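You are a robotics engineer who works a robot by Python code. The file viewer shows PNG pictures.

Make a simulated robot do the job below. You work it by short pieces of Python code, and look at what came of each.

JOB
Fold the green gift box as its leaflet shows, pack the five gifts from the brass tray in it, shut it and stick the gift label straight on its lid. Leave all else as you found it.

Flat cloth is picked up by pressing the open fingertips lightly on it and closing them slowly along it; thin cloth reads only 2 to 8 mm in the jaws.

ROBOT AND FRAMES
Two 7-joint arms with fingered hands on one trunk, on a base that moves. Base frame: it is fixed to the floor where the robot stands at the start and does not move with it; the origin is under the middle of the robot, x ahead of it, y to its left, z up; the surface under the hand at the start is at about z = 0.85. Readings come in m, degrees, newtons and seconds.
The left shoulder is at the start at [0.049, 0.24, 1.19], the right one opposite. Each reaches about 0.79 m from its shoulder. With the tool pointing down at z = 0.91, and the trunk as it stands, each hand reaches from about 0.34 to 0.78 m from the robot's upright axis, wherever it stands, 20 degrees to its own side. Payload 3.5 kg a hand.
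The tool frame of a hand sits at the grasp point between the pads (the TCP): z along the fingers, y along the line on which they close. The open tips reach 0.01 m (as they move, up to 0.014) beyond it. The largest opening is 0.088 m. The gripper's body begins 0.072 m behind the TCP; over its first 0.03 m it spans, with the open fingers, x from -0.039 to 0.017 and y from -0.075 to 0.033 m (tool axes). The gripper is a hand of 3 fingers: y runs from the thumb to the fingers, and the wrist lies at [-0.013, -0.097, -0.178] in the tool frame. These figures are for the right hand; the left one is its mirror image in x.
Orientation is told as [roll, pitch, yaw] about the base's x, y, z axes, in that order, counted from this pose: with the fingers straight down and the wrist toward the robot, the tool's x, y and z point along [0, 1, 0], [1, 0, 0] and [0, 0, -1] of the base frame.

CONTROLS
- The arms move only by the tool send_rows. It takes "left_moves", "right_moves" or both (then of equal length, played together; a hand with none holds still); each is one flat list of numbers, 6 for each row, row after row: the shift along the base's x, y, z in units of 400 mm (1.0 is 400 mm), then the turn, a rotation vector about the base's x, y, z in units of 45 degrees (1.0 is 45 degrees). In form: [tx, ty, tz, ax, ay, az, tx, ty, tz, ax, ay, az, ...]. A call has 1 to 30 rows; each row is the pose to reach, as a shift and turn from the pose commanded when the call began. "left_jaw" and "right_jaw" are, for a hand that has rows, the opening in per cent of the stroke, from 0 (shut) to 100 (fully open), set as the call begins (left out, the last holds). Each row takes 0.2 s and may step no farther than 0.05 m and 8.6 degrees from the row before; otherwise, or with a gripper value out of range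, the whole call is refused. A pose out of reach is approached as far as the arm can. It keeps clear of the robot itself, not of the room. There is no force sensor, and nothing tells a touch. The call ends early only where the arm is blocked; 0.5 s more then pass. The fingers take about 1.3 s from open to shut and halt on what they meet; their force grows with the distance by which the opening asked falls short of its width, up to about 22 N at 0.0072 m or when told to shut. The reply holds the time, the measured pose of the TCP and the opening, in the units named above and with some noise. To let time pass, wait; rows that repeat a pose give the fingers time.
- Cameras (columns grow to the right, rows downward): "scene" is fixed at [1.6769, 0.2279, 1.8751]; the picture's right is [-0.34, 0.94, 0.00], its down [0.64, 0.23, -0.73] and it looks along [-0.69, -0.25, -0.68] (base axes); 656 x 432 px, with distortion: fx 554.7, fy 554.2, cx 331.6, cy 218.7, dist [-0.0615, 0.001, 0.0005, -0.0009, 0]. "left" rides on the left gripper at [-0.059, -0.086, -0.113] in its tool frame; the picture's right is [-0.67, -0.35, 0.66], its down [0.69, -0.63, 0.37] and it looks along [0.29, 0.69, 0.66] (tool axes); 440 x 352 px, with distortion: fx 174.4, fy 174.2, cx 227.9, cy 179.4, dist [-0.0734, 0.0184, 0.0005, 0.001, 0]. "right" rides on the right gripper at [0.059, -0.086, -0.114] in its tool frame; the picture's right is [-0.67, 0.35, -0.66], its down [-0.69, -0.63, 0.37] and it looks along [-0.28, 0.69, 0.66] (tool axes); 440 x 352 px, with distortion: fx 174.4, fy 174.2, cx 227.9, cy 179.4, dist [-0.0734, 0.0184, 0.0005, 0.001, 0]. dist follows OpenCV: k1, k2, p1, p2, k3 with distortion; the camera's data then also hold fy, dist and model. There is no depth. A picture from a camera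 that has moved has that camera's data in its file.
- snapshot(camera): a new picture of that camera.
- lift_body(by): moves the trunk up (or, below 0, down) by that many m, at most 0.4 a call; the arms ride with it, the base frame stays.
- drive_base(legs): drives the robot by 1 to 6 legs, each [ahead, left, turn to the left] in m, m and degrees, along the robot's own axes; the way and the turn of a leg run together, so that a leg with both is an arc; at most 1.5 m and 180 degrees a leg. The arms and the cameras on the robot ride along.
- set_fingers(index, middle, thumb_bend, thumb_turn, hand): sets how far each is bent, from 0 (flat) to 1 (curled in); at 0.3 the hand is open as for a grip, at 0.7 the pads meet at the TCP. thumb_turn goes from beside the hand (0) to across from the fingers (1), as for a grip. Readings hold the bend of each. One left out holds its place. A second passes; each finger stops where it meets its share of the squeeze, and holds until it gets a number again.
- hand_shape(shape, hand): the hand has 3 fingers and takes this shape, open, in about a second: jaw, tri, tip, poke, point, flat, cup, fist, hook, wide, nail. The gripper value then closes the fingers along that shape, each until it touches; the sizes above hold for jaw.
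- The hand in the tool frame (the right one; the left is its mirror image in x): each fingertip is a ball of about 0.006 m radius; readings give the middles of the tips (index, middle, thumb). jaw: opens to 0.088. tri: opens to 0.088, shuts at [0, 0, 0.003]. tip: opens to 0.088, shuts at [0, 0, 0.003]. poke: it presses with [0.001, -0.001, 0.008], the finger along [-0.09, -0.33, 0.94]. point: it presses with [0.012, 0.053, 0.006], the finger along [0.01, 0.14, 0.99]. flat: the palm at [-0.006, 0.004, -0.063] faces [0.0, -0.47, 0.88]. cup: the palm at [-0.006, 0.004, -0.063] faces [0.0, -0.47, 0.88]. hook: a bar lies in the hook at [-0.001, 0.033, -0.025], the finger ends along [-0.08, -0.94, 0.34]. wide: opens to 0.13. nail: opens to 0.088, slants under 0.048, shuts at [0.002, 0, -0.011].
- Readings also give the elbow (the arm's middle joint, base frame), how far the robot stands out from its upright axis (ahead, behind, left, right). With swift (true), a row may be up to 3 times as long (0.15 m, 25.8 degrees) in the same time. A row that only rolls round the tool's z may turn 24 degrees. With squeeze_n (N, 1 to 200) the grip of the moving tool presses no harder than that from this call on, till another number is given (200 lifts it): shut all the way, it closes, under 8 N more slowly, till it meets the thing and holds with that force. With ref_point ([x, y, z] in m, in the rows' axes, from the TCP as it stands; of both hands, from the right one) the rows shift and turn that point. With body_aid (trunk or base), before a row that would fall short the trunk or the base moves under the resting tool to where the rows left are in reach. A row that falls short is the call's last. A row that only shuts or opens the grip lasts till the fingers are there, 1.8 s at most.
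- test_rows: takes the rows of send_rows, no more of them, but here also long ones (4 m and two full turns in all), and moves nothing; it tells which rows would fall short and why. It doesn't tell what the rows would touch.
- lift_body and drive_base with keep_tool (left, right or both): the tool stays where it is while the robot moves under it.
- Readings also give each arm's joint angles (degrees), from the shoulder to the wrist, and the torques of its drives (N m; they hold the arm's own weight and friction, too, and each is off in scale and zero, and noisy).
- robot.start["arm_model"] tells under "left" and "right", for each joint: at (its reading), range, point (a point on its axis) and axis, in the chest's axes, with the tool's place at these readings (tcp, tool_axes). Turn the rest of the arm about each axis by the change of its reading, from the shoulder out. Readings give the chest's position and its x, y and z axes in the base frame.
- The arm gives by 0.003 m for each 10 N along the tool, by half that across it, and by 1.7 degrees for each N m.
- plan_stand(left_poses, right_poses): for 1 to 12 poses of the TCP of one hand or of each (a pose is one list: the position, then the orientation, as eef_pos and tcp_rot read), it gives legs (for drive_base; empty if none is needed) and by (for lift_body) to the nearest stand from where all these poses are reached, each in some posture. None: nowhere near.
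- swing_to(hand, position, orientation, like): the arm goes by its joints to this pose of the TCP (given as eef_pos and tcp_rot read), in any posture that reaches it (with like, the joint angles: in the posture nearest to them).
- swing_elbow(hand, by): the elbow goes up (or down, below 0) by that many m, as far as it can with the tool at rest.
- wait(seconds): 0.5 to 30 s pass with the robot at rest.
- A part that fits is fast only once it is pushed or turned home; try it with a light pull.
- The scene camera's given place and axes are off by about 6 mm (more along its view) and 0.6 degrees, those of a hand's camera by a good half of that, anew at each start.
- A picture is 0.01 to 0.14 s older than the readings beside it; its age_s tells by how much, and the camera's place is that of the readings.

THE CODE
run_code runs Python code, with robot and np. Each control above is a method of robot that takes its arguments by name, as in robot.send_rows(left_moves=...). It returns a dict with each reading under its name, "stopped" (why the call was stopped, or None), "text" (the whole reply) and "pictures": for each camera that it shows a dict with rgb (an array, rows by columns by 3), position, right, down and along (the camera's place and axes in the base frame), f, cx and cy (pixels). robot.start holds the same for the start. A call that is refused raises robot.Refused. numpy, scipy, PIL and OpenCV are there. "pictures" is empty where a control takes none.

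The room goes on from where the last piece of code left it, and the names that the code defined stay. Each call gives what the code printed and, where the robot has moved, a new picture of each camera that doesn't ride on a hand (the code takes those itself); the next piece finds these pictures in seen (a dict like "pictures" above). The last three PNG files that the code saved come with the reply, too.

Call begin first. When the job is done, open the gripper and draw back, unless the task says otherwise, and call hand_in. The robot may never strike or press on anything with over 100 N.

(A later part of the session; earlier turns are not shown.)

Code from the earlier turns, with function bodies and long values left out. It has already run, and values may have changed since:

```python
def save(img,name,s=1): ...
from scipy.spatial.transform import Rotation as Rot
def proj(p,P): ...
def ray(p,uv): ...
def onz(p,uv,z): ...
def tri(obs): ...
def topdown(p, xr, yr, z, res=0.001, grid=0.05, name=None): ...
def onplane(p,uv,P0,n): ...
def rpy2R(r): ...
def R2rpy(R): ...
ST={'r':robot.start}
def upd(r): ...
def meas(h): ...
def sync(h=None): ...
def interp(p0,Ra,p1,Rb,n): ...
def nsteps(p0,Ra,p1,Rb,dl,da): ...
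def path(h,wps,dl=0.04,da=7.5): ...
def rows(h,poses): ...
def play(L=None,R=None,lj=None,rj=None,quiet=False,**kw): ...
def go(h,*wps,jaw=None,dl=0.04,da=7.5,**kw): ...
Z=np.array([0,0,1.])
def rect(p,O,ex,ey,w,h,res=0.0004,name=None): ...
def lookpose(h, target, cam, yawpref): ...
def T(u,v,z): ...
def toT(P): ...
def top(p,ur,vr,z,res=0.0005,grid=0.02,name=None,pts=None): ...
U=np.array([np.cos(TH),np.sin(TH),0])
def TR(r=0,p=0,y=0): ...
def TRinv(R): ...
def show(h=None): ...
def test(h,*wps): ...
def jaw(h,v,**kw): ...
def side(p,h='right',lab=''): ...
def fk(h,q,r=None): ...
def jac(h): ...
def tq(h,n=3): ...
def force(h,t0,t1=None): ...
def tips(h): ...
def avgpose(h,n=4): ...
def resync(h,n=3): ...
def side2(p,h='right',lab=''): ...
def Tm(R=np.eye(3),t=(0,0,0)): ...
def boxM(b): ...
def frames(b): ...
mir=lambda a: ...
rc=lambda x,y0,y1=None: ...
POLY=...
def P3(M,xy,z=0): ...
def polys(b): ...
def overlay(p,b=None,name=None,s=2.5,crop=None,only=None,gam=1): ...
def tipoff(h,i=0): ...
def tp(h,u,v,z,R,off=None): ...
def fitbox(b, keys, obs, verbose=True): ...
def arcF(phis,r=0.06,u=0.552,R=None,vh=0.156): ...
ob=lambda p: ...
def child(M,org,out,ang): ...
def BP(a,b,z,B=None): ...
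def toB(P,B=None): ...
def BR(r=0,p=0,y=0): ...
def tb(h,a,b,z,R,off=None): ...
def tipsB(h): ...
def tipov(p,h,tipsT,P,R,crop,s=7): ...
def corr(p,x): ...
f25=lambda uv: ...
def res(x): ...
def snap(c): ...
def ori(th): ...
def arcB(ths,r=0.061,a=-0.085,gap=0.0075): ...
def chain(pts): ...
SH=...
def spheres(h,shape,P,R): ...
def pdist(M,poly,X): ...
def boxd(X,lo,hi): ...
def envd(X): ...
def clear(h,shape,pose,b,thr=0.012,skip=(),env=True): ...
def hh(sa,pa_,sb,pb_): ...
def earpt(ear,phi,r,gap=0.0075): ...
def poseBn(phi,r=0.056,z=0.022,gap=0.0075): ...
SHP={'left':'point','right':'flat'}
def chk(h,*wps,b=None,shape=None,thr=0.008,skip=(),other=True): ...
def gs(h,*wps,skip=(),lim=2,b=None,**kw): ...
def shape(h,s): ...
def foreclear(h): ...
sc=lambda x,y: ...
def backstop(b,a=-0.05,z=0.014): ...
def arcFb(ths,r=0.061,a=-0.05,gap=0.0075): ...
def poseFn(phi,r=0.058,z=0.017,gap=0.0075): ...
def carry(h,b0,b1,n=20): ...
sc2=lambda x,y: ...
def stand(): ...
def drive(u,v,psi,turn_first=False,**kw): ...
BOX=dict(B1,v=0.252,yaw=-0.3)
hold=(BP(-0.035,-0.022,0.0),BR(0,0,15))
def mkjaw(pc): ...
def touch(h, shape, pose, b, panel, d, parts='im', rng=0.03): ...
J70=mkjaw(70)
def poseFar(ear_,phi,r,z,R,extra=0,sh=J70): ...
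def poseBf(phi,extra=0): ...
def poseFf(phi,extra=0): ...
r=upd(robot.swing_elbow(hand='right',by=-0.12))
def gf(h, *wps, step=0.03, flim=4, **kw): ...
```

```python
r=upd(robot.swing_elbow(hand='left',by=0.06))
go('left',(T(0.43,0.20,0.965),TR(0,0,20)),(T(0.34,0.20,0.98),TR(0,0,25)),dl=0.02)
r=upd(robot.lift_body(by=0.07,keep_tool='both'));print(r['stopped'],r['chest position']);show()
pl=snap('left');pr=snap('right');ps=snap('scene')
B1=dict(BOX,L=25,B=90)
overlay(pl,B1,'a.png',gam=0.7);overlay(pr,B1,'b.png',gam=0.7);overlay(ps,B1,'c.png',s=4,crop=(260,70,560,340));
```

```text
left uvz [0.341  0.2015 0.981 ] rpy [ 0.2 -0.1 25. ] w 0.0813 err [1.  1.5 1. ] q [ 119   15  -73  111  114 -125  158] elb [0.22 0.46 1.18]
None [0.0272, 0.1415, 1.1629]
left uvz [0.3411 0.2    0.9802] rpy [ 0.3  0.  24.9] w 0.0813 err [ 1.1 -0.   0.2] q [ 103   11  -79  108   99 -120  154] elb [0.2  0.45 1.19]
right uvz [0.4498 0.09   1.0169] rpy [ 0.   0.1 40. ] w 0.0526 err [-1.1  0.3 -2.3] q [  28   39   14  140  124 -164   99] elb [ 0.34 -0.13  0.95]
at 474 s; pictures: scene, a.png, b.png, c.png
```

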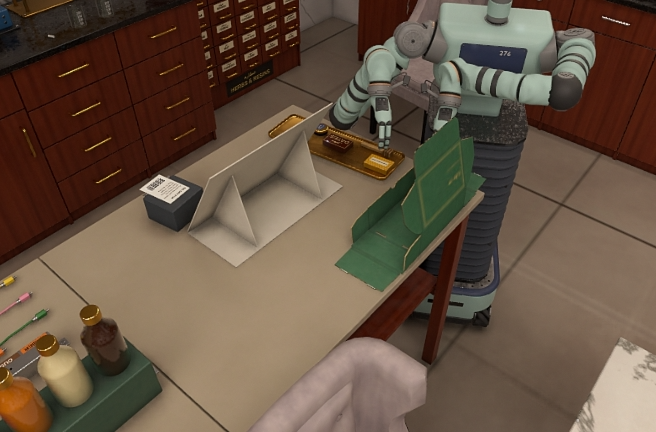

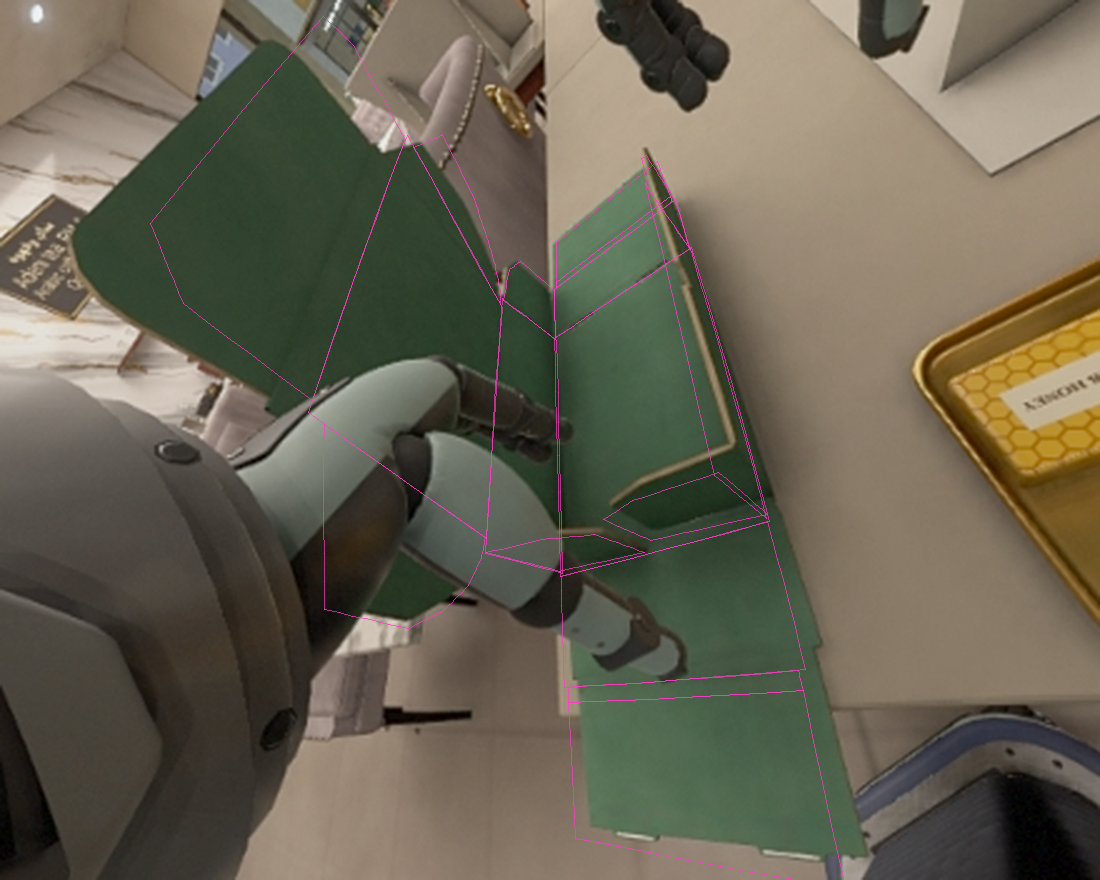

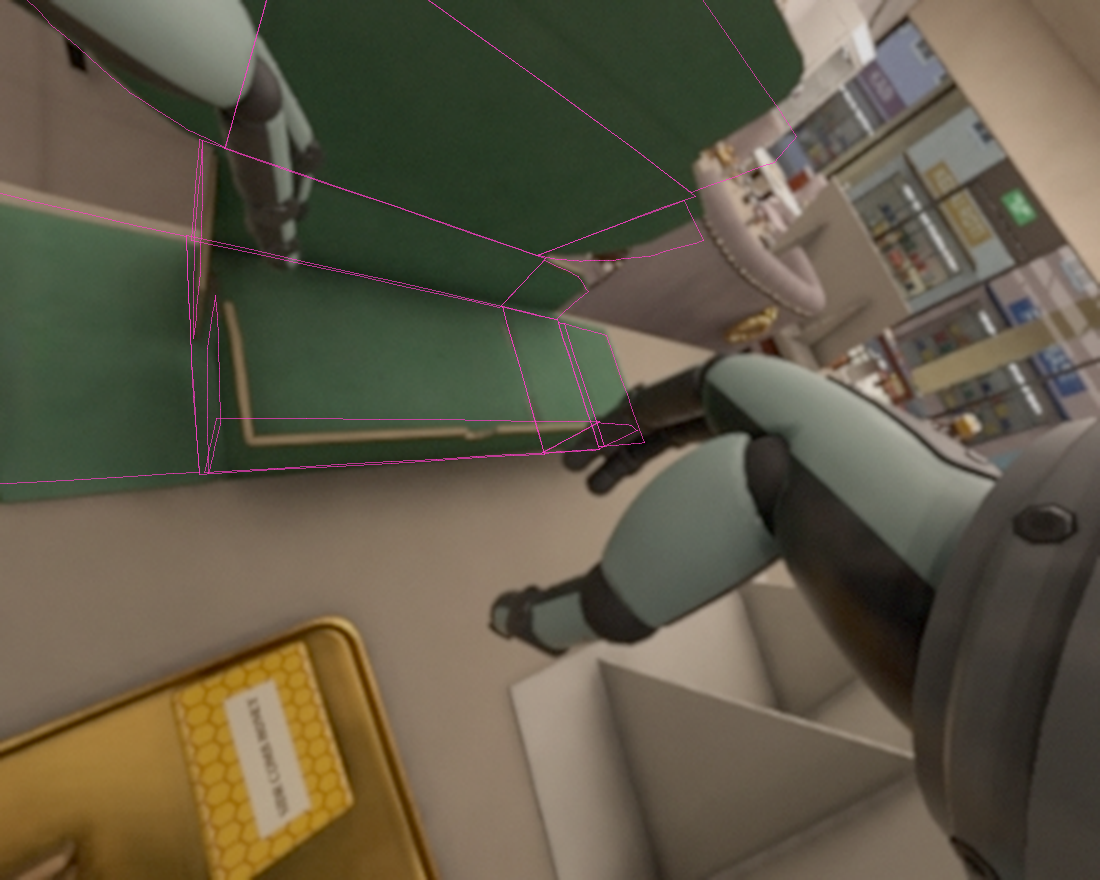

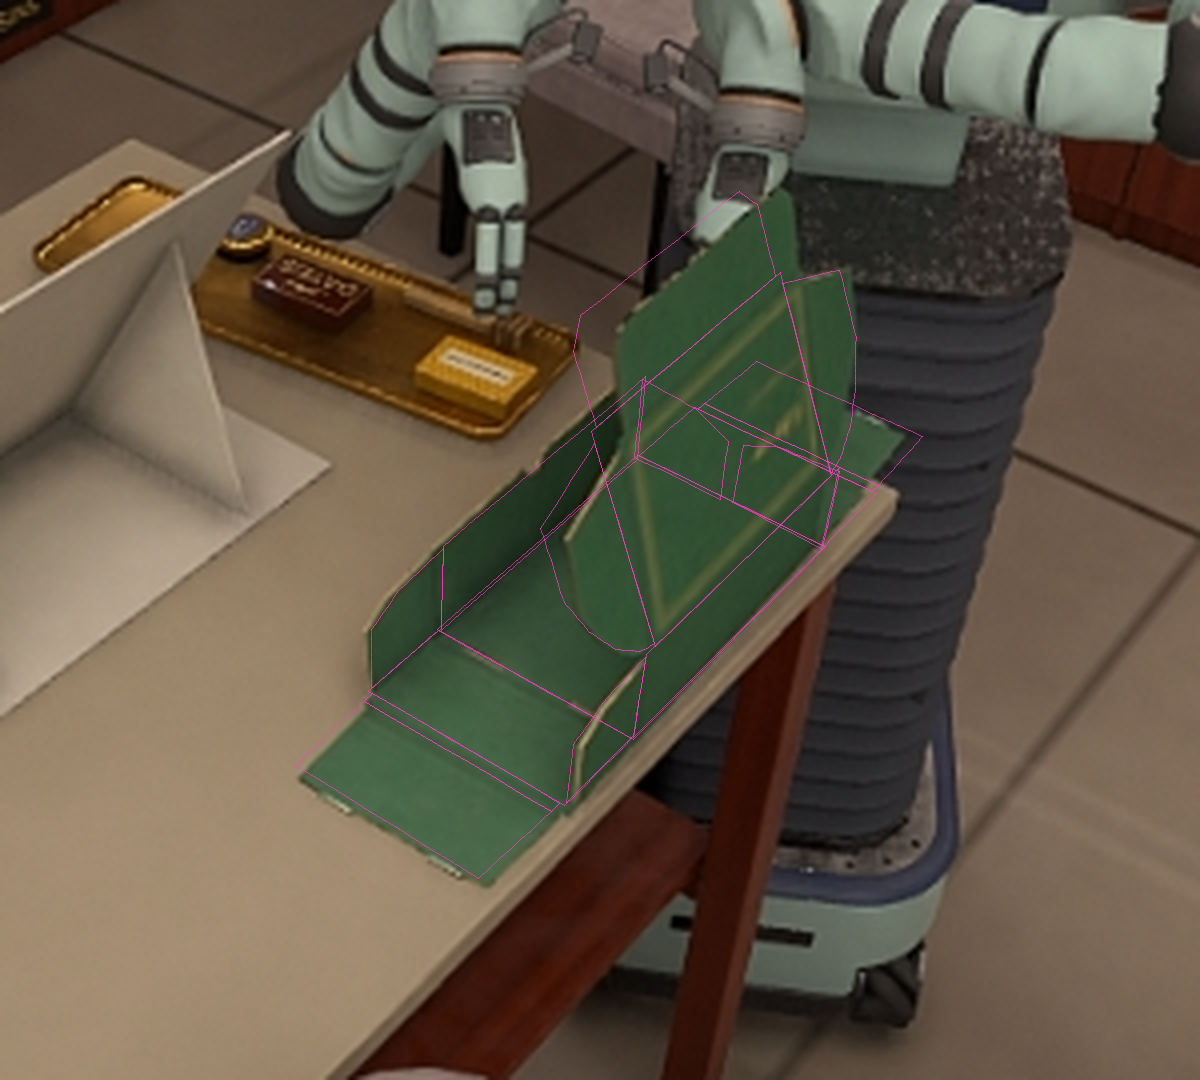

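```python
BOX=dict(BOX,u=0.496,v=0.249,yaw=1.3,L=18,B=90,F=85)
r=upd(robot.swing_elbow(hand='right',by=0.10));sync()
def predict(h,poses):
    q=np.array(ST['r'][h+'_joint angles'],float);p0,Rr0,pts,_=fk(h,q);pm,Rm=meas(h);dp=pm-p0;dR=Rm@Rr0.T;de=np.array(ST['r'][h+'_elbow'])-pts[3];out=[]
    for P,R in poses:
        for it in range(12):
            p,Rt,pts,axs=fk(h,q);e=np.r_[P-dp-p,0.2*Rot.from_matrix(R@(dR@Rt).T).as_rotvec()]
            if np.linalg.norm(e)<3e-4:break
            J=np.c_[np.cross(axs,p-pts),0.2*axs].T
            q=q+np.degrees(J.T@np.linalg.solve(J@J.T+1e-4*np.eye(6),e))
        out.append((pts[3]+de,q.copy()))
    return out
def fore_pred(h,wps,b=None):
    P=path(h,wps,0.02,8);f=frames(b or BOX);w={}
    for (p,R),(e,q) in zip(P,predict(h,P)):
        X=np.linspace(e,p+R@np.array([-0.013*(1 if h=='right' else -1),-0.097,-0.178]),15);D=envd(X);D.update({n:pdist(f[n],POLY[n],X) for n in POLY})
        for k,d in D.items():
            m=round((d.min()-0.05)*1000)
            if m<40:w[k]=min(m,w.get(k,99))
    return w,toT(e).round(2),q.round()
def gs(h,*wps,skip=(),lim=2,b=None,flim=5,**kw):
    w=chk(h,*wps,skip=skip,b=b);fw=fore_pred(h,wps,b)
    if w or fw[0]:print('near',h,w,'fore',fw[0],fw[1])
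    if any(d<lim for d in w.values()) or any(d<flim for d in fw[0].values()): raise Exception('path not clear')
    return go(h,*wps,**kw)
SHP['right']='jaw'
gs('left',(T(0.27,0.19,0.98),TR(0,-10,25)));gs('right',(T(0.46,0.06,1.03),TR(0,0,55)))
drive(-0.06,0.04,45,keep_tool='both');print(foreclear('left'),foreclear('right'))
```

```text
left uvz [0.2843 0.1921 0.9805] rpy [-0.3 -7.8 25.2] w 0.0813 err [14.3  2.1  0.5] q [ 125    9  -92  121  100 -108  173] elb [0.19 0.4  1.3 ]
right uvz [0.4626 0.0583 1.0317] rpy [ 0.4 -0.2 55.2] w 0.0526 err [ 2.6 -1.7  1.7] q [  17   63   18  133  113 -112   53] elb [ 0.33 -0.24  1.04]
drive None [-0.063  0.041 45.3  ]
left uvz [0.2848 0.1928 0.9806] rpy [-0.2 -7.7 25.4] w 0.0813 err [0. 0. 0.] q [115  15 -90 116  82 -97 144] elb [0.07 0.4  1.26]
right uvz [0.4622 0.0602 1.0318] rpy [ 0.4  0.1 55.2] w 0.0526 err [0. 0. 0.] q [   9   67   25  134  108 -112   62] elb [ 0.37 -0.26  1.05]
{} {}
at 487 s; pictures: scene
```

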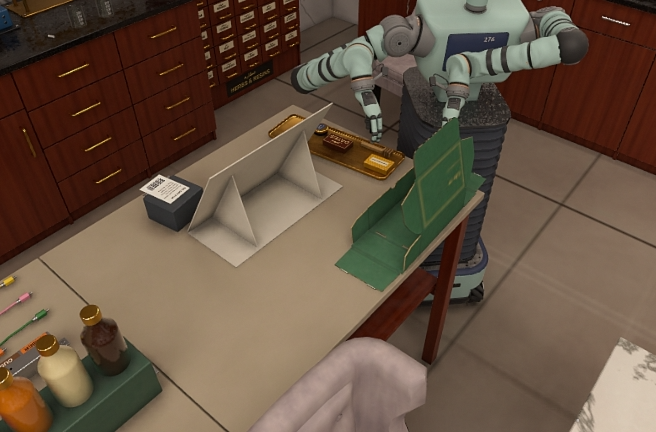

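```python
jaw('left',42);SHP['left']=mkjaw(42);shape('right','point')
hN=(BP(-0.16,-0.02,0.003),BR(0,0,10))
test('left',(hN[0]+0.05*Z,hN[1]),hN)
gs('left',(hN[0]+0.10*Z,hN[1]),(hN[0]+0.025*Z,hN[1]));tl0=resync('left')
go('left',hN,dl=0.005);print(force('left',tl0),tipsB('left'))
Rq=BR(0,-35,75)
def lidp(b,z=0.205): return tb('right',-0.04,b,z,Rq)
test('right',lidp(0.0),lidp(0.15,0.19))
gs('right',lidp(-0.03),lidp(0.015));resync('right')
overlay(snap('right'),BOX,'b.png',gam=0.7);overlay(snap('left'),BOX,'a.png',gam=0.7);
```

```text
every row is in reach
near left {('m', 'Fn'): 2, ('m', 'Bn'): 1, ('i', 'Fn'): 8} fore {} [0.06 0.43 1.16]
Traceback (most recent call last):
  File "code71", line 5, in <module>
    gs('left',(hN[0]+0.10*Z,hN[1]),(hN[0]+0.025*Z,hN[1]));tl0=resync('left')
    ~~^^^^^^^^^^^^^^^^^^^^^^^^^^^^^^^^^^^^^^^^^^^^^^^^^^^
  File "code70", line 25, in gs
    if any(d<lim for d in w.values()) or any(d<flim for d in fw[0].values()): raise Exception('path not clear')
                                                                              ^^^^^^^^^^^^^^^^^^^^^^^^^^^^^^^^^
Exception: path not clear
at 492 s; pictures: scene
```

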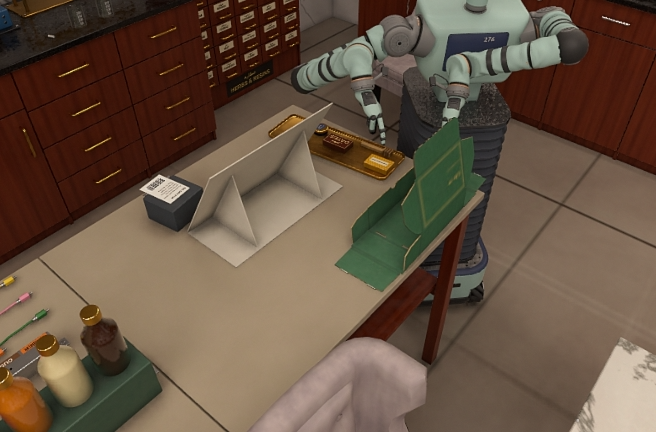

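```python
hN=(BP(-0.169,-0.02,0.003),BR(0,0,10))
gs('left',(hN[0]+0.10*Z,hN[1]),(hN[0]+0.025*Z,hN[1]));tl0=resync('left')
go('left',hN,dl=0.005);print(force('left',tl0),tipsB('left'))
Rq=BR(0,-35,75)
def lidp(b,z=0.205): return tb('right',-0.04,b,z,Rq)
test('right',lidp(0.0),lidp(0.15,0.19))
gs('right',lidp(-0.03),lidp(0.015));resync('right')
overlay(snap('right'),BOX,'b.png',gam=0.7);overlay(snap('left'),BOX,'a.png',gam=0.7);
```

```text
near left {('m', 'Bn'): 7} fore {} [0.06 0.43 1.16]
left uvz [0.3263 0.2248 0.8807] rpy [-0.2 -0.1 11.1] w 0.035 err [-1.2 -0.3 -0.3] q [ 96  15 -92 100  66 -75 108] elb [0.06 0.43 1.16]
resync left [-1.2 -0.3  0.1]
left uvz [0.3277 0.2253 0.8629] rpy [ 0.1 -0.2 11.3] w 0.0366 err [0.2 0.2 6.9] q [ 94  14 -94  97  63 -74 107] elb [0.06 0.43 1.14]
[  1.81137896  -1.40288254 -20.37653725] [[-0.144  -0.021   0.0075]
 [-0.1469 -0.0073  0.0071]
 [-0.1931 -0.0241  0.0077]]
every row is in reach
near right {} fore {'tray': -38, 'table': -3} [ 0.3 -0.1  0.9]
Traceback (most recent call last):
  File "code72", line 8, in <module>
    gs('right',lidp(-0.03),lidp(0.015));resync('right')
    ~~^^^^^^^^^^^^^^^^^^^^^^^^^^^^^^^^^
  File "code70", line 25, in gs
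    if any(d<lim for d in w.values()) or any(d<flim for d in fw[0].values()): raise Exception('path not clear')
                                                                              ^^^^^^^^^^^^^^^^^^^^^^^^^^^^^^^^^
Exception: path not clear
at 497 s; pictures: scene
```

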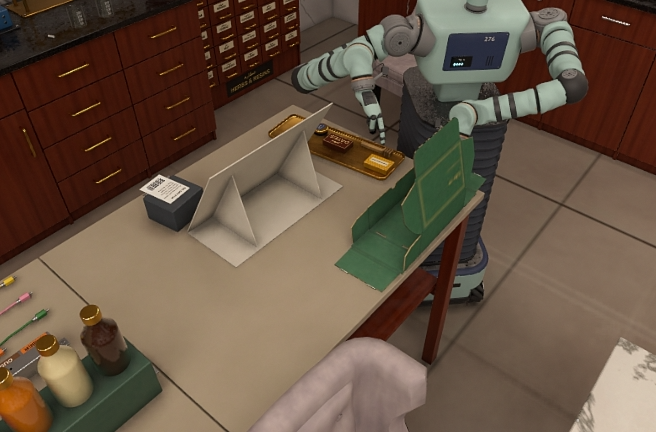

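```python
go('left',(hN[0]+0.003*Z,hN[1]),quiet=True)
Rq=BR(0,-12,70)
print(fore_pred('right',[lidp(-0.03),lidp(0.015),lidp(0.15,0.19)]),chk('right',lidp(-0.03),lidp(0.015)))
gf('right',lidp(-0.03),lidp(0.010),flim=15);resync('right')
for b_,z_,st in [(0.03,0.205,dict(L=18)),(0.07,0.205,dict(L=0)),(0.13,0.195,dict(L=0,B=72))]:print(clear('right','point',lidp(b_,z_),dict(BOX,**st),0.02))
overlay(snap('right'),BOX,'b.png',gam=0.7);overlay(snap('left'),BOX,'a.png',gam=0.7);
```

```text
({'K': 18}, array([ 0.4 , -0.01,  1.01]), array([  52.,   35.,  -15.,  107.,   75., -102.,   48.])) {}
right uvz [0.4502 0.2045 1.0482] rpy [ -0.2 -12.2  71.3] w 0.0 err [-0.3 -0.6  0.7] q [  34   52    2  127   93 -105   50] elb [ 0.41 -0.14  1.01]
fore {}
resync right [-0.3 -0.7  0.8]
[('palm', 'K', 15), ('i', 'L', -2), ('i', 'K', 0), ('t', 'K', 16)]
[('i', 'L', 1), ('i', 'K', 9)]
[('i', 'L', 4), ('i', 'K', 17)]
at 505 s; pictures: scene, b.png, a.png
```

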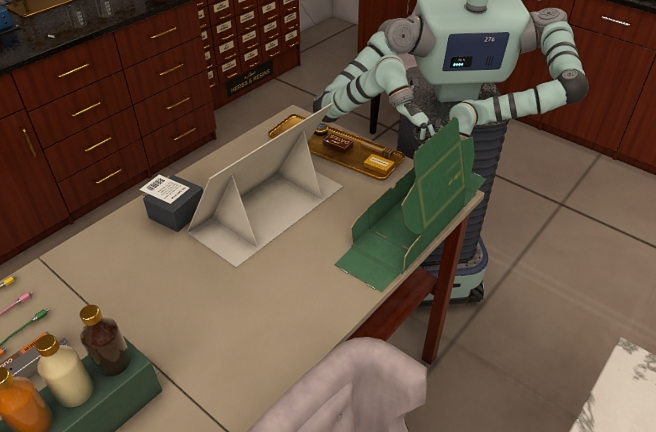

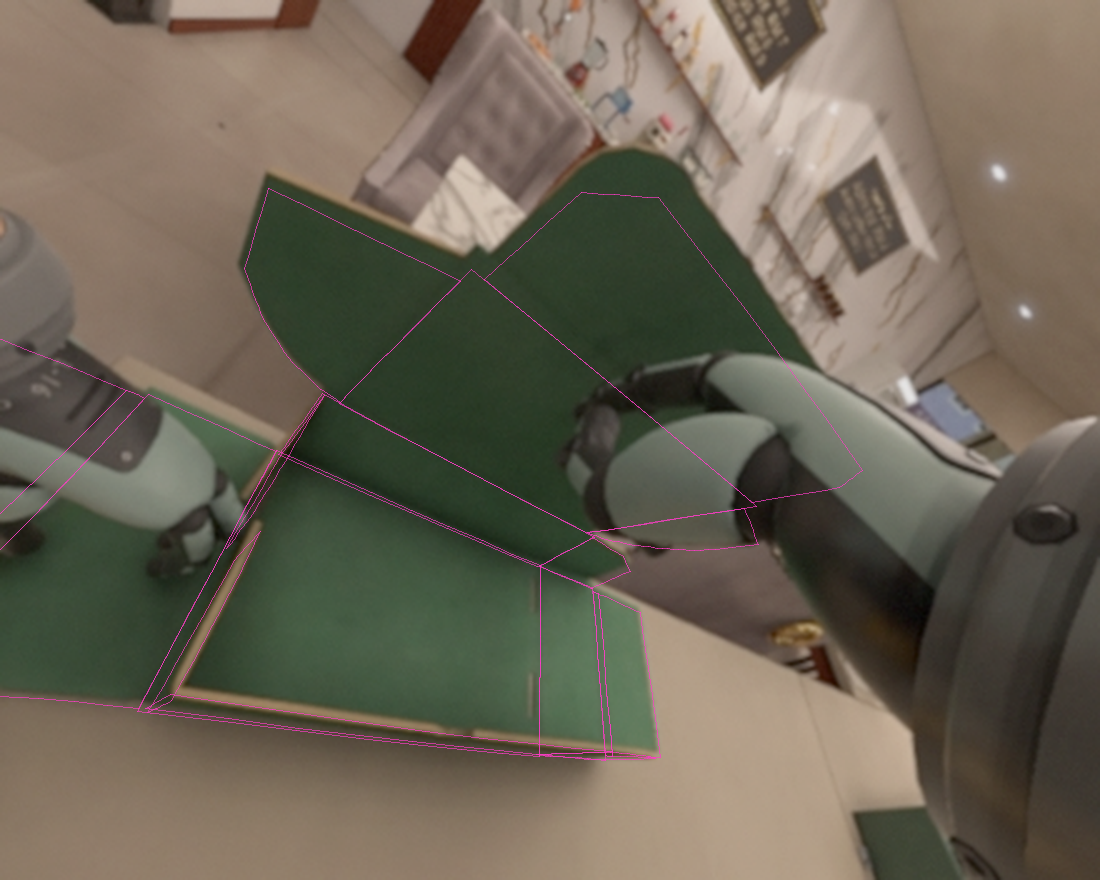

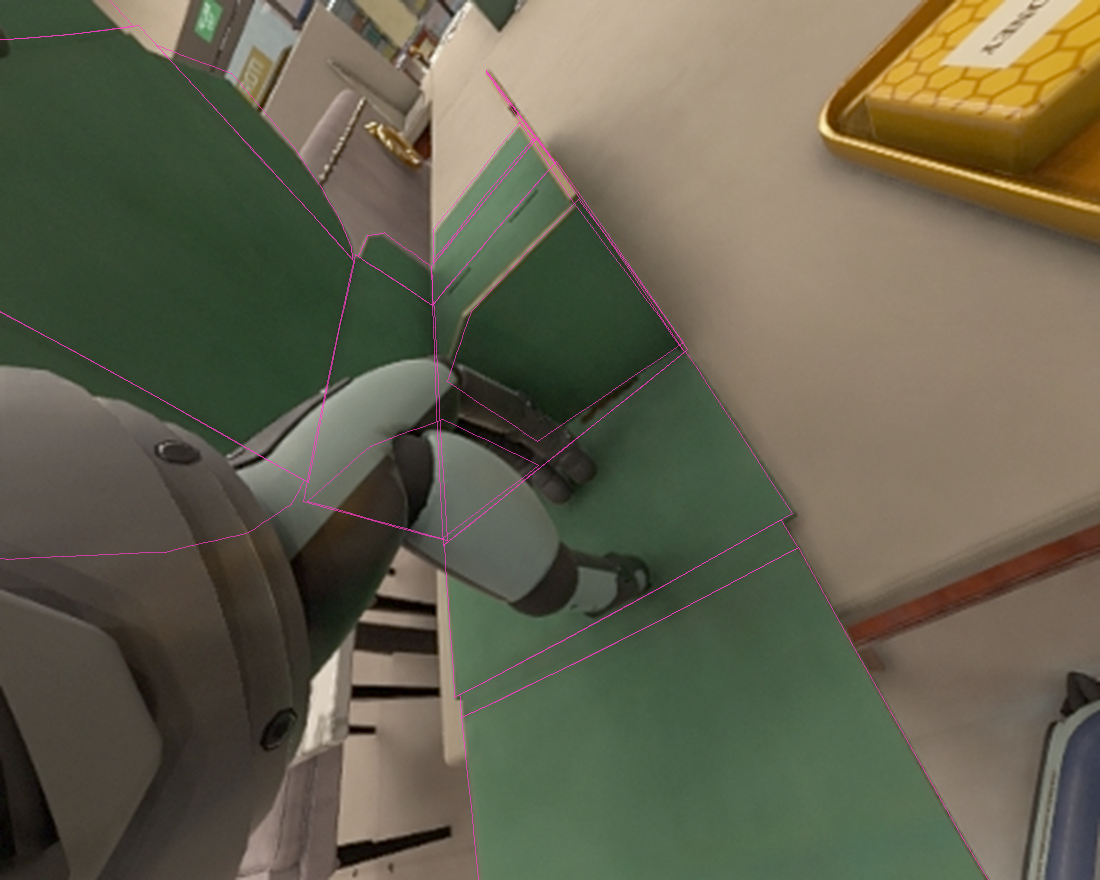

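```python
gf('right',lidp(0.07),lidp(0.115,0.2),step=0.02,flim=10);print(tipsB('right')[0])
pl=snap('left');ps=snap('scene');overlay(pl,dict(BOX,L=0,B=77),'a.png',gam=0.7);overlay(ps,dict(BOX,L=0,B=77),'c.png',s=4,crop=(260,70,560,340));
```

```text
right uvz [0.4482 0.3118 1.0422] rpy [ -0.  -11.8  71.2] w 0.0807 err [ 0.   1.8 -0.3] q [  49   40  -12  112   80 -104   51] elb [ 0.41 -0.04  1.01]
fore {'K': 50}
[-0.0397  0.117   0.2007]
at 510 s; pictures: scene, a.png, c.png
```

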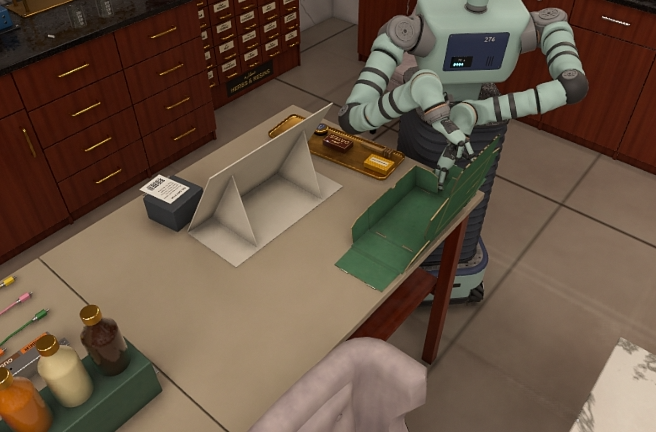

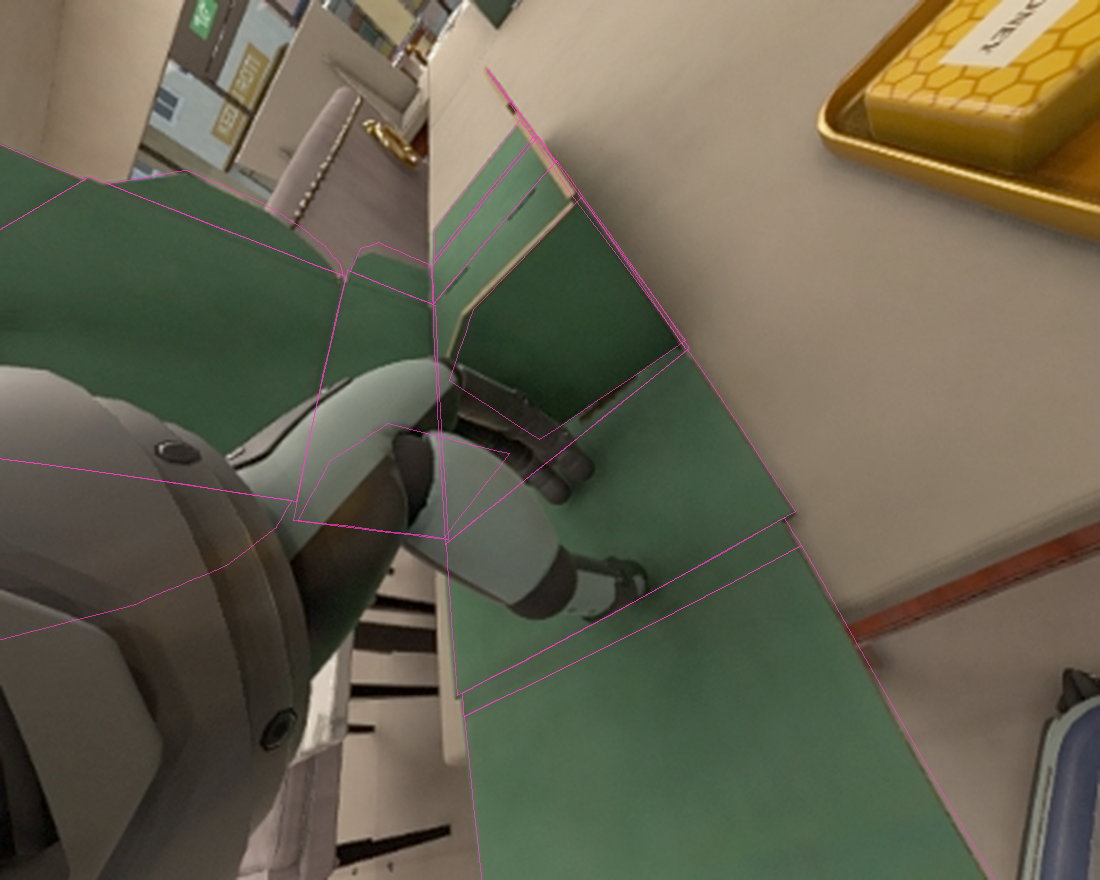

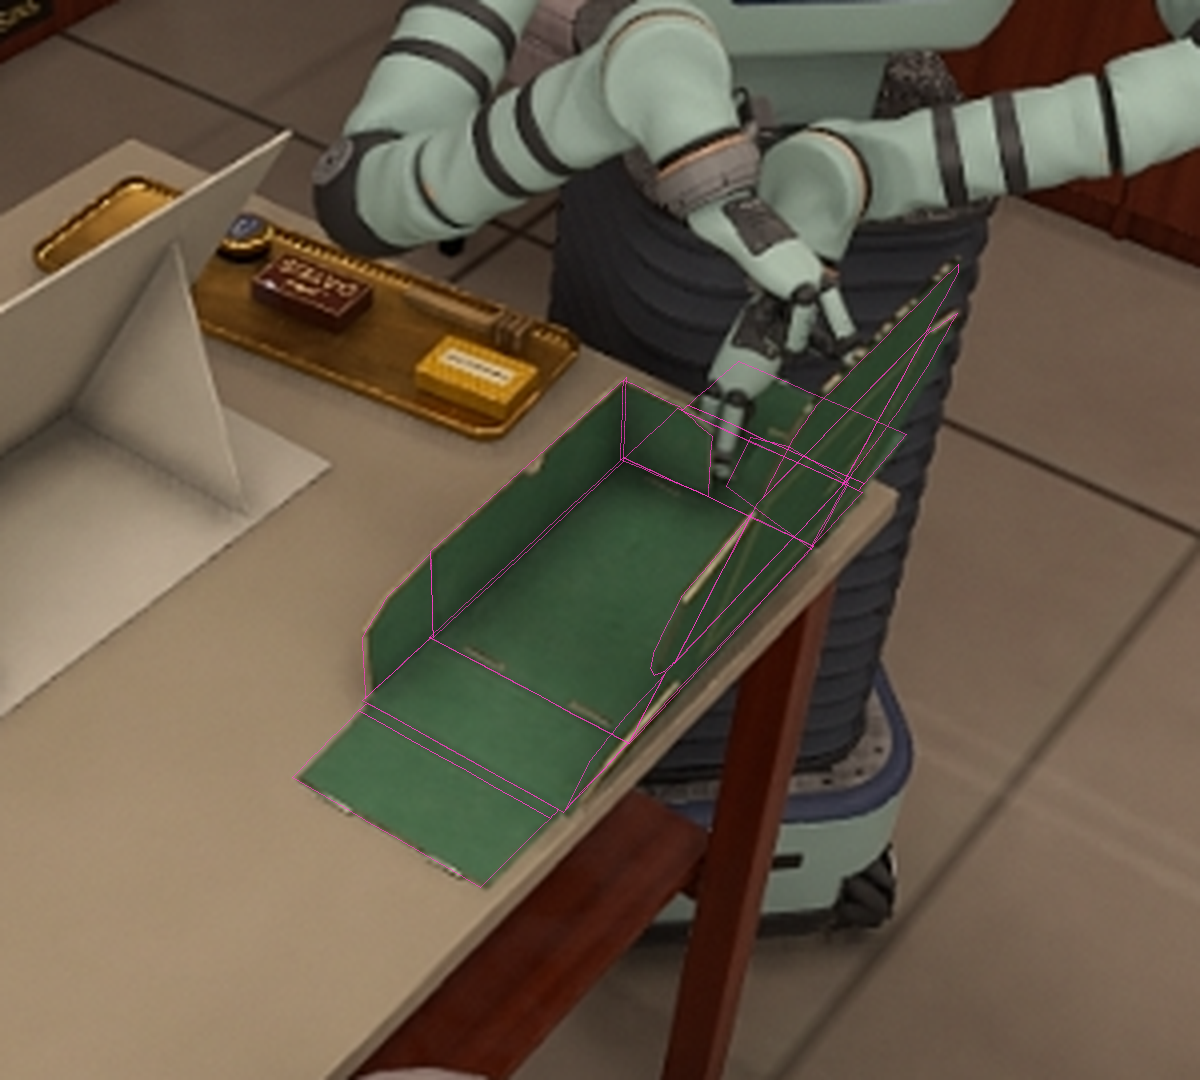

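```python
go('right',lidp(0.15,0.192),dl=0.02,quiet=True);ps0=snap('scene')
go('right',lidp(0.02,0.2),dl=0.025)
pl=snap('left');ps=snap('scene');pr=snap('right')
overlay(ps0,dict(BOX,L=0,B=67),'b.png',s=4,crop=(260,70,560,340))
overlay(pl,dict(BOX,L=0,B=85),'a.png',gam=0.7);overlay(ps,dict(BOX,L=0,B=85),'c.png',s=4,crop=(260,70,560,340));
```

```text
right uvz [0.4493 0.2166 1.0417] rpy [ -0.  -12.   71.3] w 0.0806 err [-1.   1.6 -0.8] q [  36   51    0  126   91 -105   50] elb [ 0.41 -0.13  1.01]
at 513 s; pictures: scene, b.png, a.png, c.png
```

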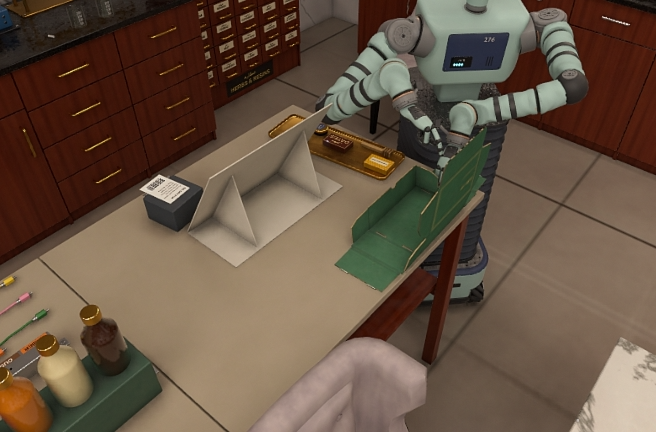

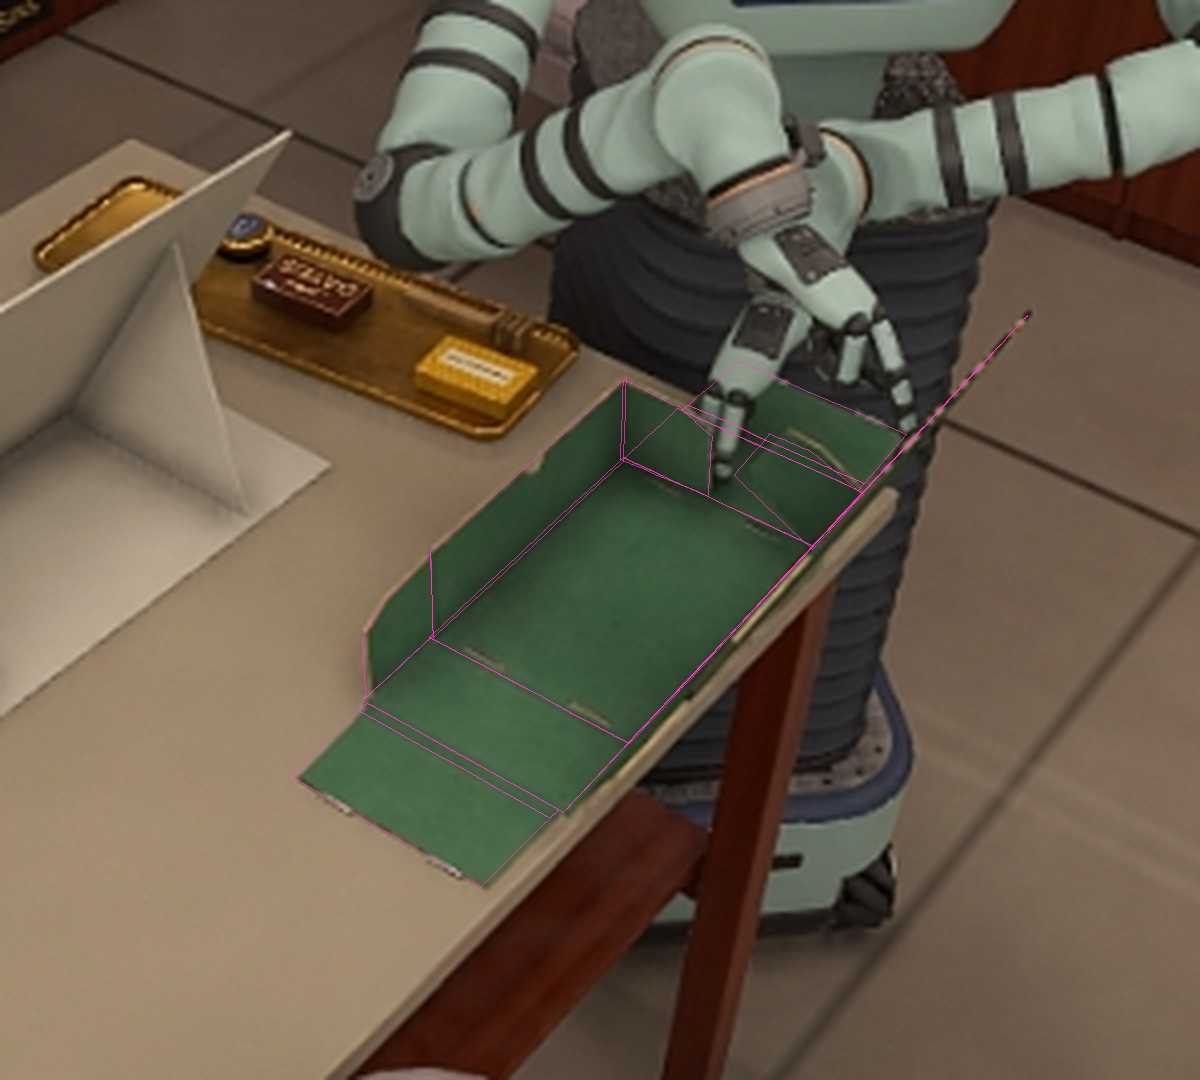

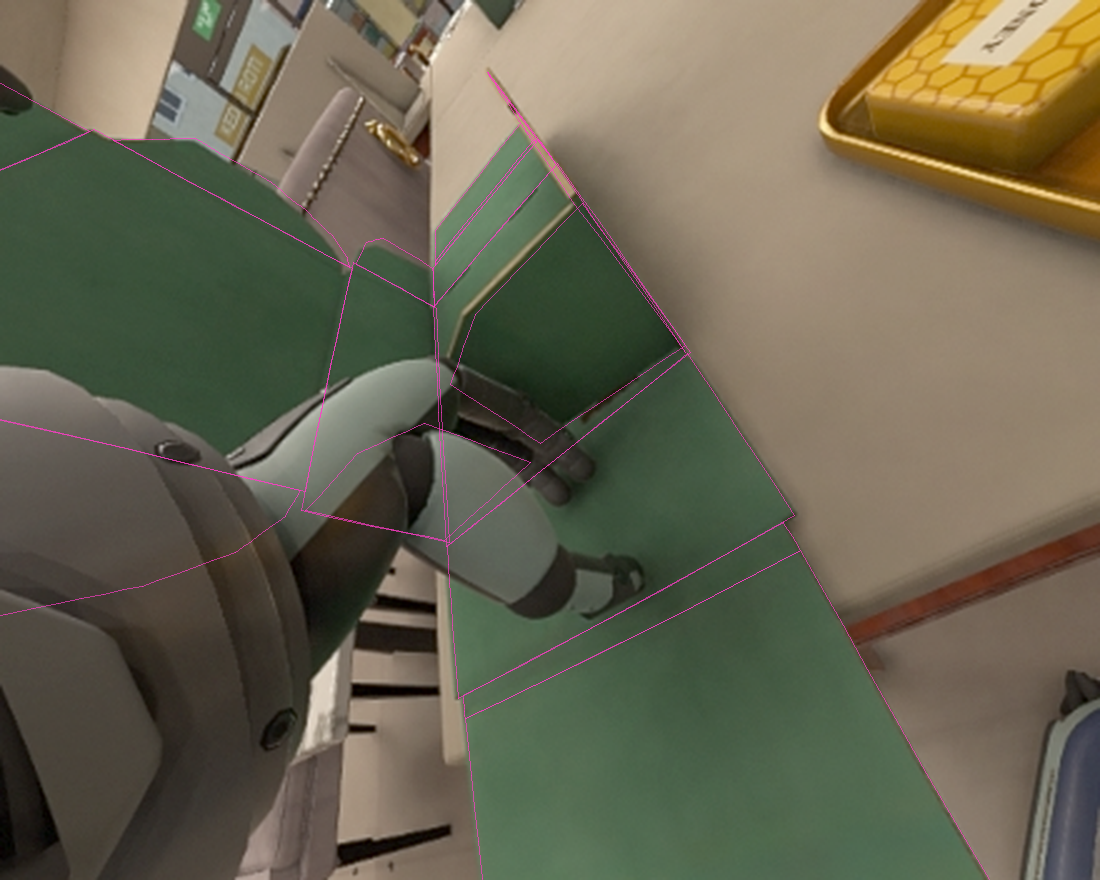

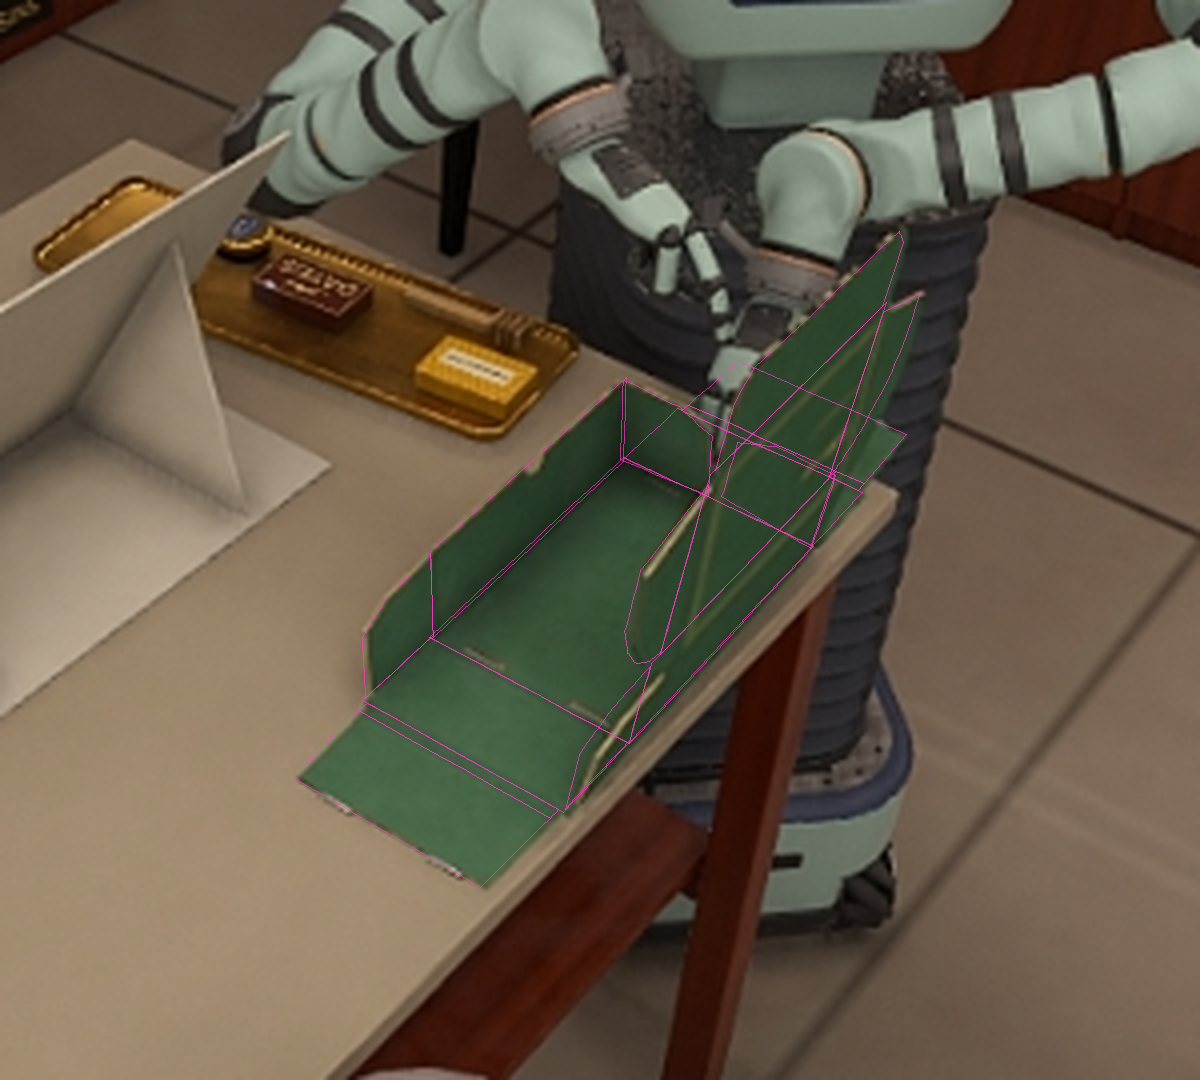

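```python
BOX.update(B=80,L=6,Fn=87)
gf('right',(BP(0.06,-0.06,0.16),BR(0,0,55)),flim=12)
shape('right','jaw');jaw('right',70);SHP['right']=J70
go('left',(hN[0]+0.02*Z,hN[1]),dl=0.008,quiet=True);go('left',(hN[0]+0.10*Z,hN[1]),quiet=True)
shape('left','jaw')
hold=(BP(-0.04,-0.02,0.0),BR(0,0,12))
print(chk('left',(hold[0]+0.10*Z,hold[1]),(hold[0]+0.02*Z,hold[1])),fore_pred('left',[(hold[0]+0.10*Z,hold[1]),hold]))
test('left',(hold[0]+0.10*Z,hold[1]),hold)
gf('left',(hold[0]+0.10*Z,hold[1]),(hold[0]+0.025*Z,hold[1]),flim=10)
tl0=resync('left')
overlay(snap('right'),BOX,'b.png',gam=0.7);overlay(snap('left'),BOX,'a.png',gam=0.7);
```

```text
right uvz [0.557  0.1907 1.0124] rpy [ 0.1  0.3 56.3] w 0.0806 err [-0.3  0.3 -0.6] q [  41   54   -4  104   90 -110   50] elb [ 0.42 -0.12  1.04]
Traceback (most recent call last):
  File "code76", line 3, in <module>
    gf('right',(BP(0.06,-0.06,0.16),BR(0,0,55)),flim=12)
    ~~^^^^^^^^^^^^^^^^^^^^^^^^^^^^^^^^^^^^^^^^^^^^^^^^^^
  File "code68", line 11, in gf
    show(h);raise Exception('forearm near %s'%fc)
            ^^^^^^^^^^^^^^^^^^^^^^^^^^^^^^^^^^^^^
Exception: forearm near {'leaf': 3}
at 516 s; pictures: scene
```

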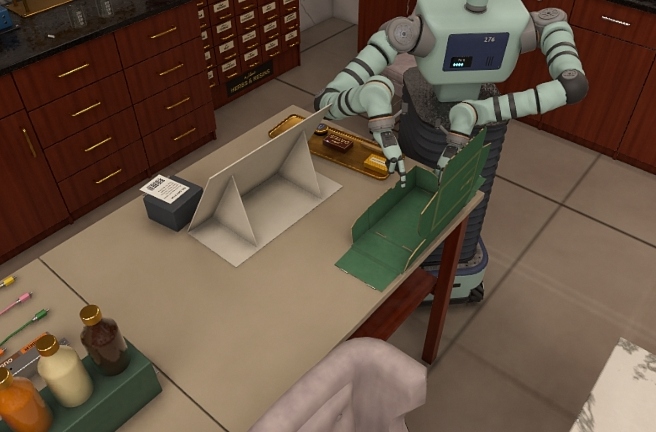

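```python
gf('right',(BP(-0.0,-0.07,0.14),BR(0,0,60)),flim=0)
shape('right','jaw');jaw('right',50);SHP['right']=mkjaw(50)
go('left',(hN[0]+0.02*Z,hN[1]),dl=0.008,quiet=True);gs('left',(BP(-0.23,0.03,0.11),BR(0,0,0)))
Rw=BR(0,0,88)
print(chk('right',(BP(-0.04,-0.081,0.12),Rw),(BP(-0.04,-0.081,0.052),Rw)),fore_pred('right',[(BP(-0.04,-0.081,0.12),Rw),(BP(-0.04,-0.081,0.052),Rw)]))
gf('right',(BP(-0.04,-0.081,0.11),Rw),flim=8);resync('right')
gf('right',(BP(-0.04,-0.081,0.052),Rw),flim=8)
jaw('right',0,squeeze_n=15);print(tipsB('right'))
B1=dict(BOX,u=0.445,v=0.252,yaw=0)
gf('right',*carry('right',BOX,B1,4),flim=5);BOX=B1
jaw('right',50,squeeze_n=200)
pl=snap('left');ps=snap('scene');overlay(pl,BOX,'a.png',gam=0.7);overlay(ps,BOX,'c.png',s=4,crop=(260,70,560,340));
```

```text
right uvz [0.4971 0.1818 0.9915] rpy [ 0.   0.1 61.2] w 0.0806 err [-0.5  2.8 -1.5] q [  33   55   -3  117   92 -109   54] elb [ 0.41 -0.15  1.02]
fore {'leaf': 32}
left uvz [0.2657 0.2757 0.9634] rpy [ 0.2 -0.1  1.6] w 0.0367 err [0.3 1.9 0.4] q [102  36 -88 119  74 -70  94] elb [-0.01  0.5   1.22]
{} ({'leaf': 25, 'tray': 18}, array([ 0.36, -0.16,  0.95]), array([  21.,   44.,    2.,  115.,   96., -104.,   16.]))
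right uvz [0.458  0.1679 0.9625] rpy [ 0.   0.2 89.4] w 0.0435 err [ 0.2  0.8 -0.5] q [  27   51    2  117  105 -108   24] elb [ 0.39 -0.16  0.99]
fore {'leaf': 30}
resync right [ 0.3  1.1 -0.1]
right uvz [0.458  0.1674 0.9027] rpy [-0.2  0.  89.3] w 0.0435 err [ 0.1  0.3 -2.3] q [  20   43    2  115   95 -104   15] elb [ 0.36 -0.16  0.95]
fore {'table': 51, 'tray': 16, 'leaf': 51}
[[-0.0432 -0.0782  0.0471]
 [-0.0306 -0.078   0.0462]
 [-0.0398 -0.0902  0.0472]]
right uvz [0.405  0.1719 0.9042] rpy [ 0.1 -0.1 88.2] w 0.0 err [ 0.   0.9 -0.8] q [  17   42   -1  126   91 -104   25] elb [ 0.34 -0.17  0.94]
fore {'table': 46, 'tray': 11}
at 535 s; pictures: scene, a.png, c.png
```

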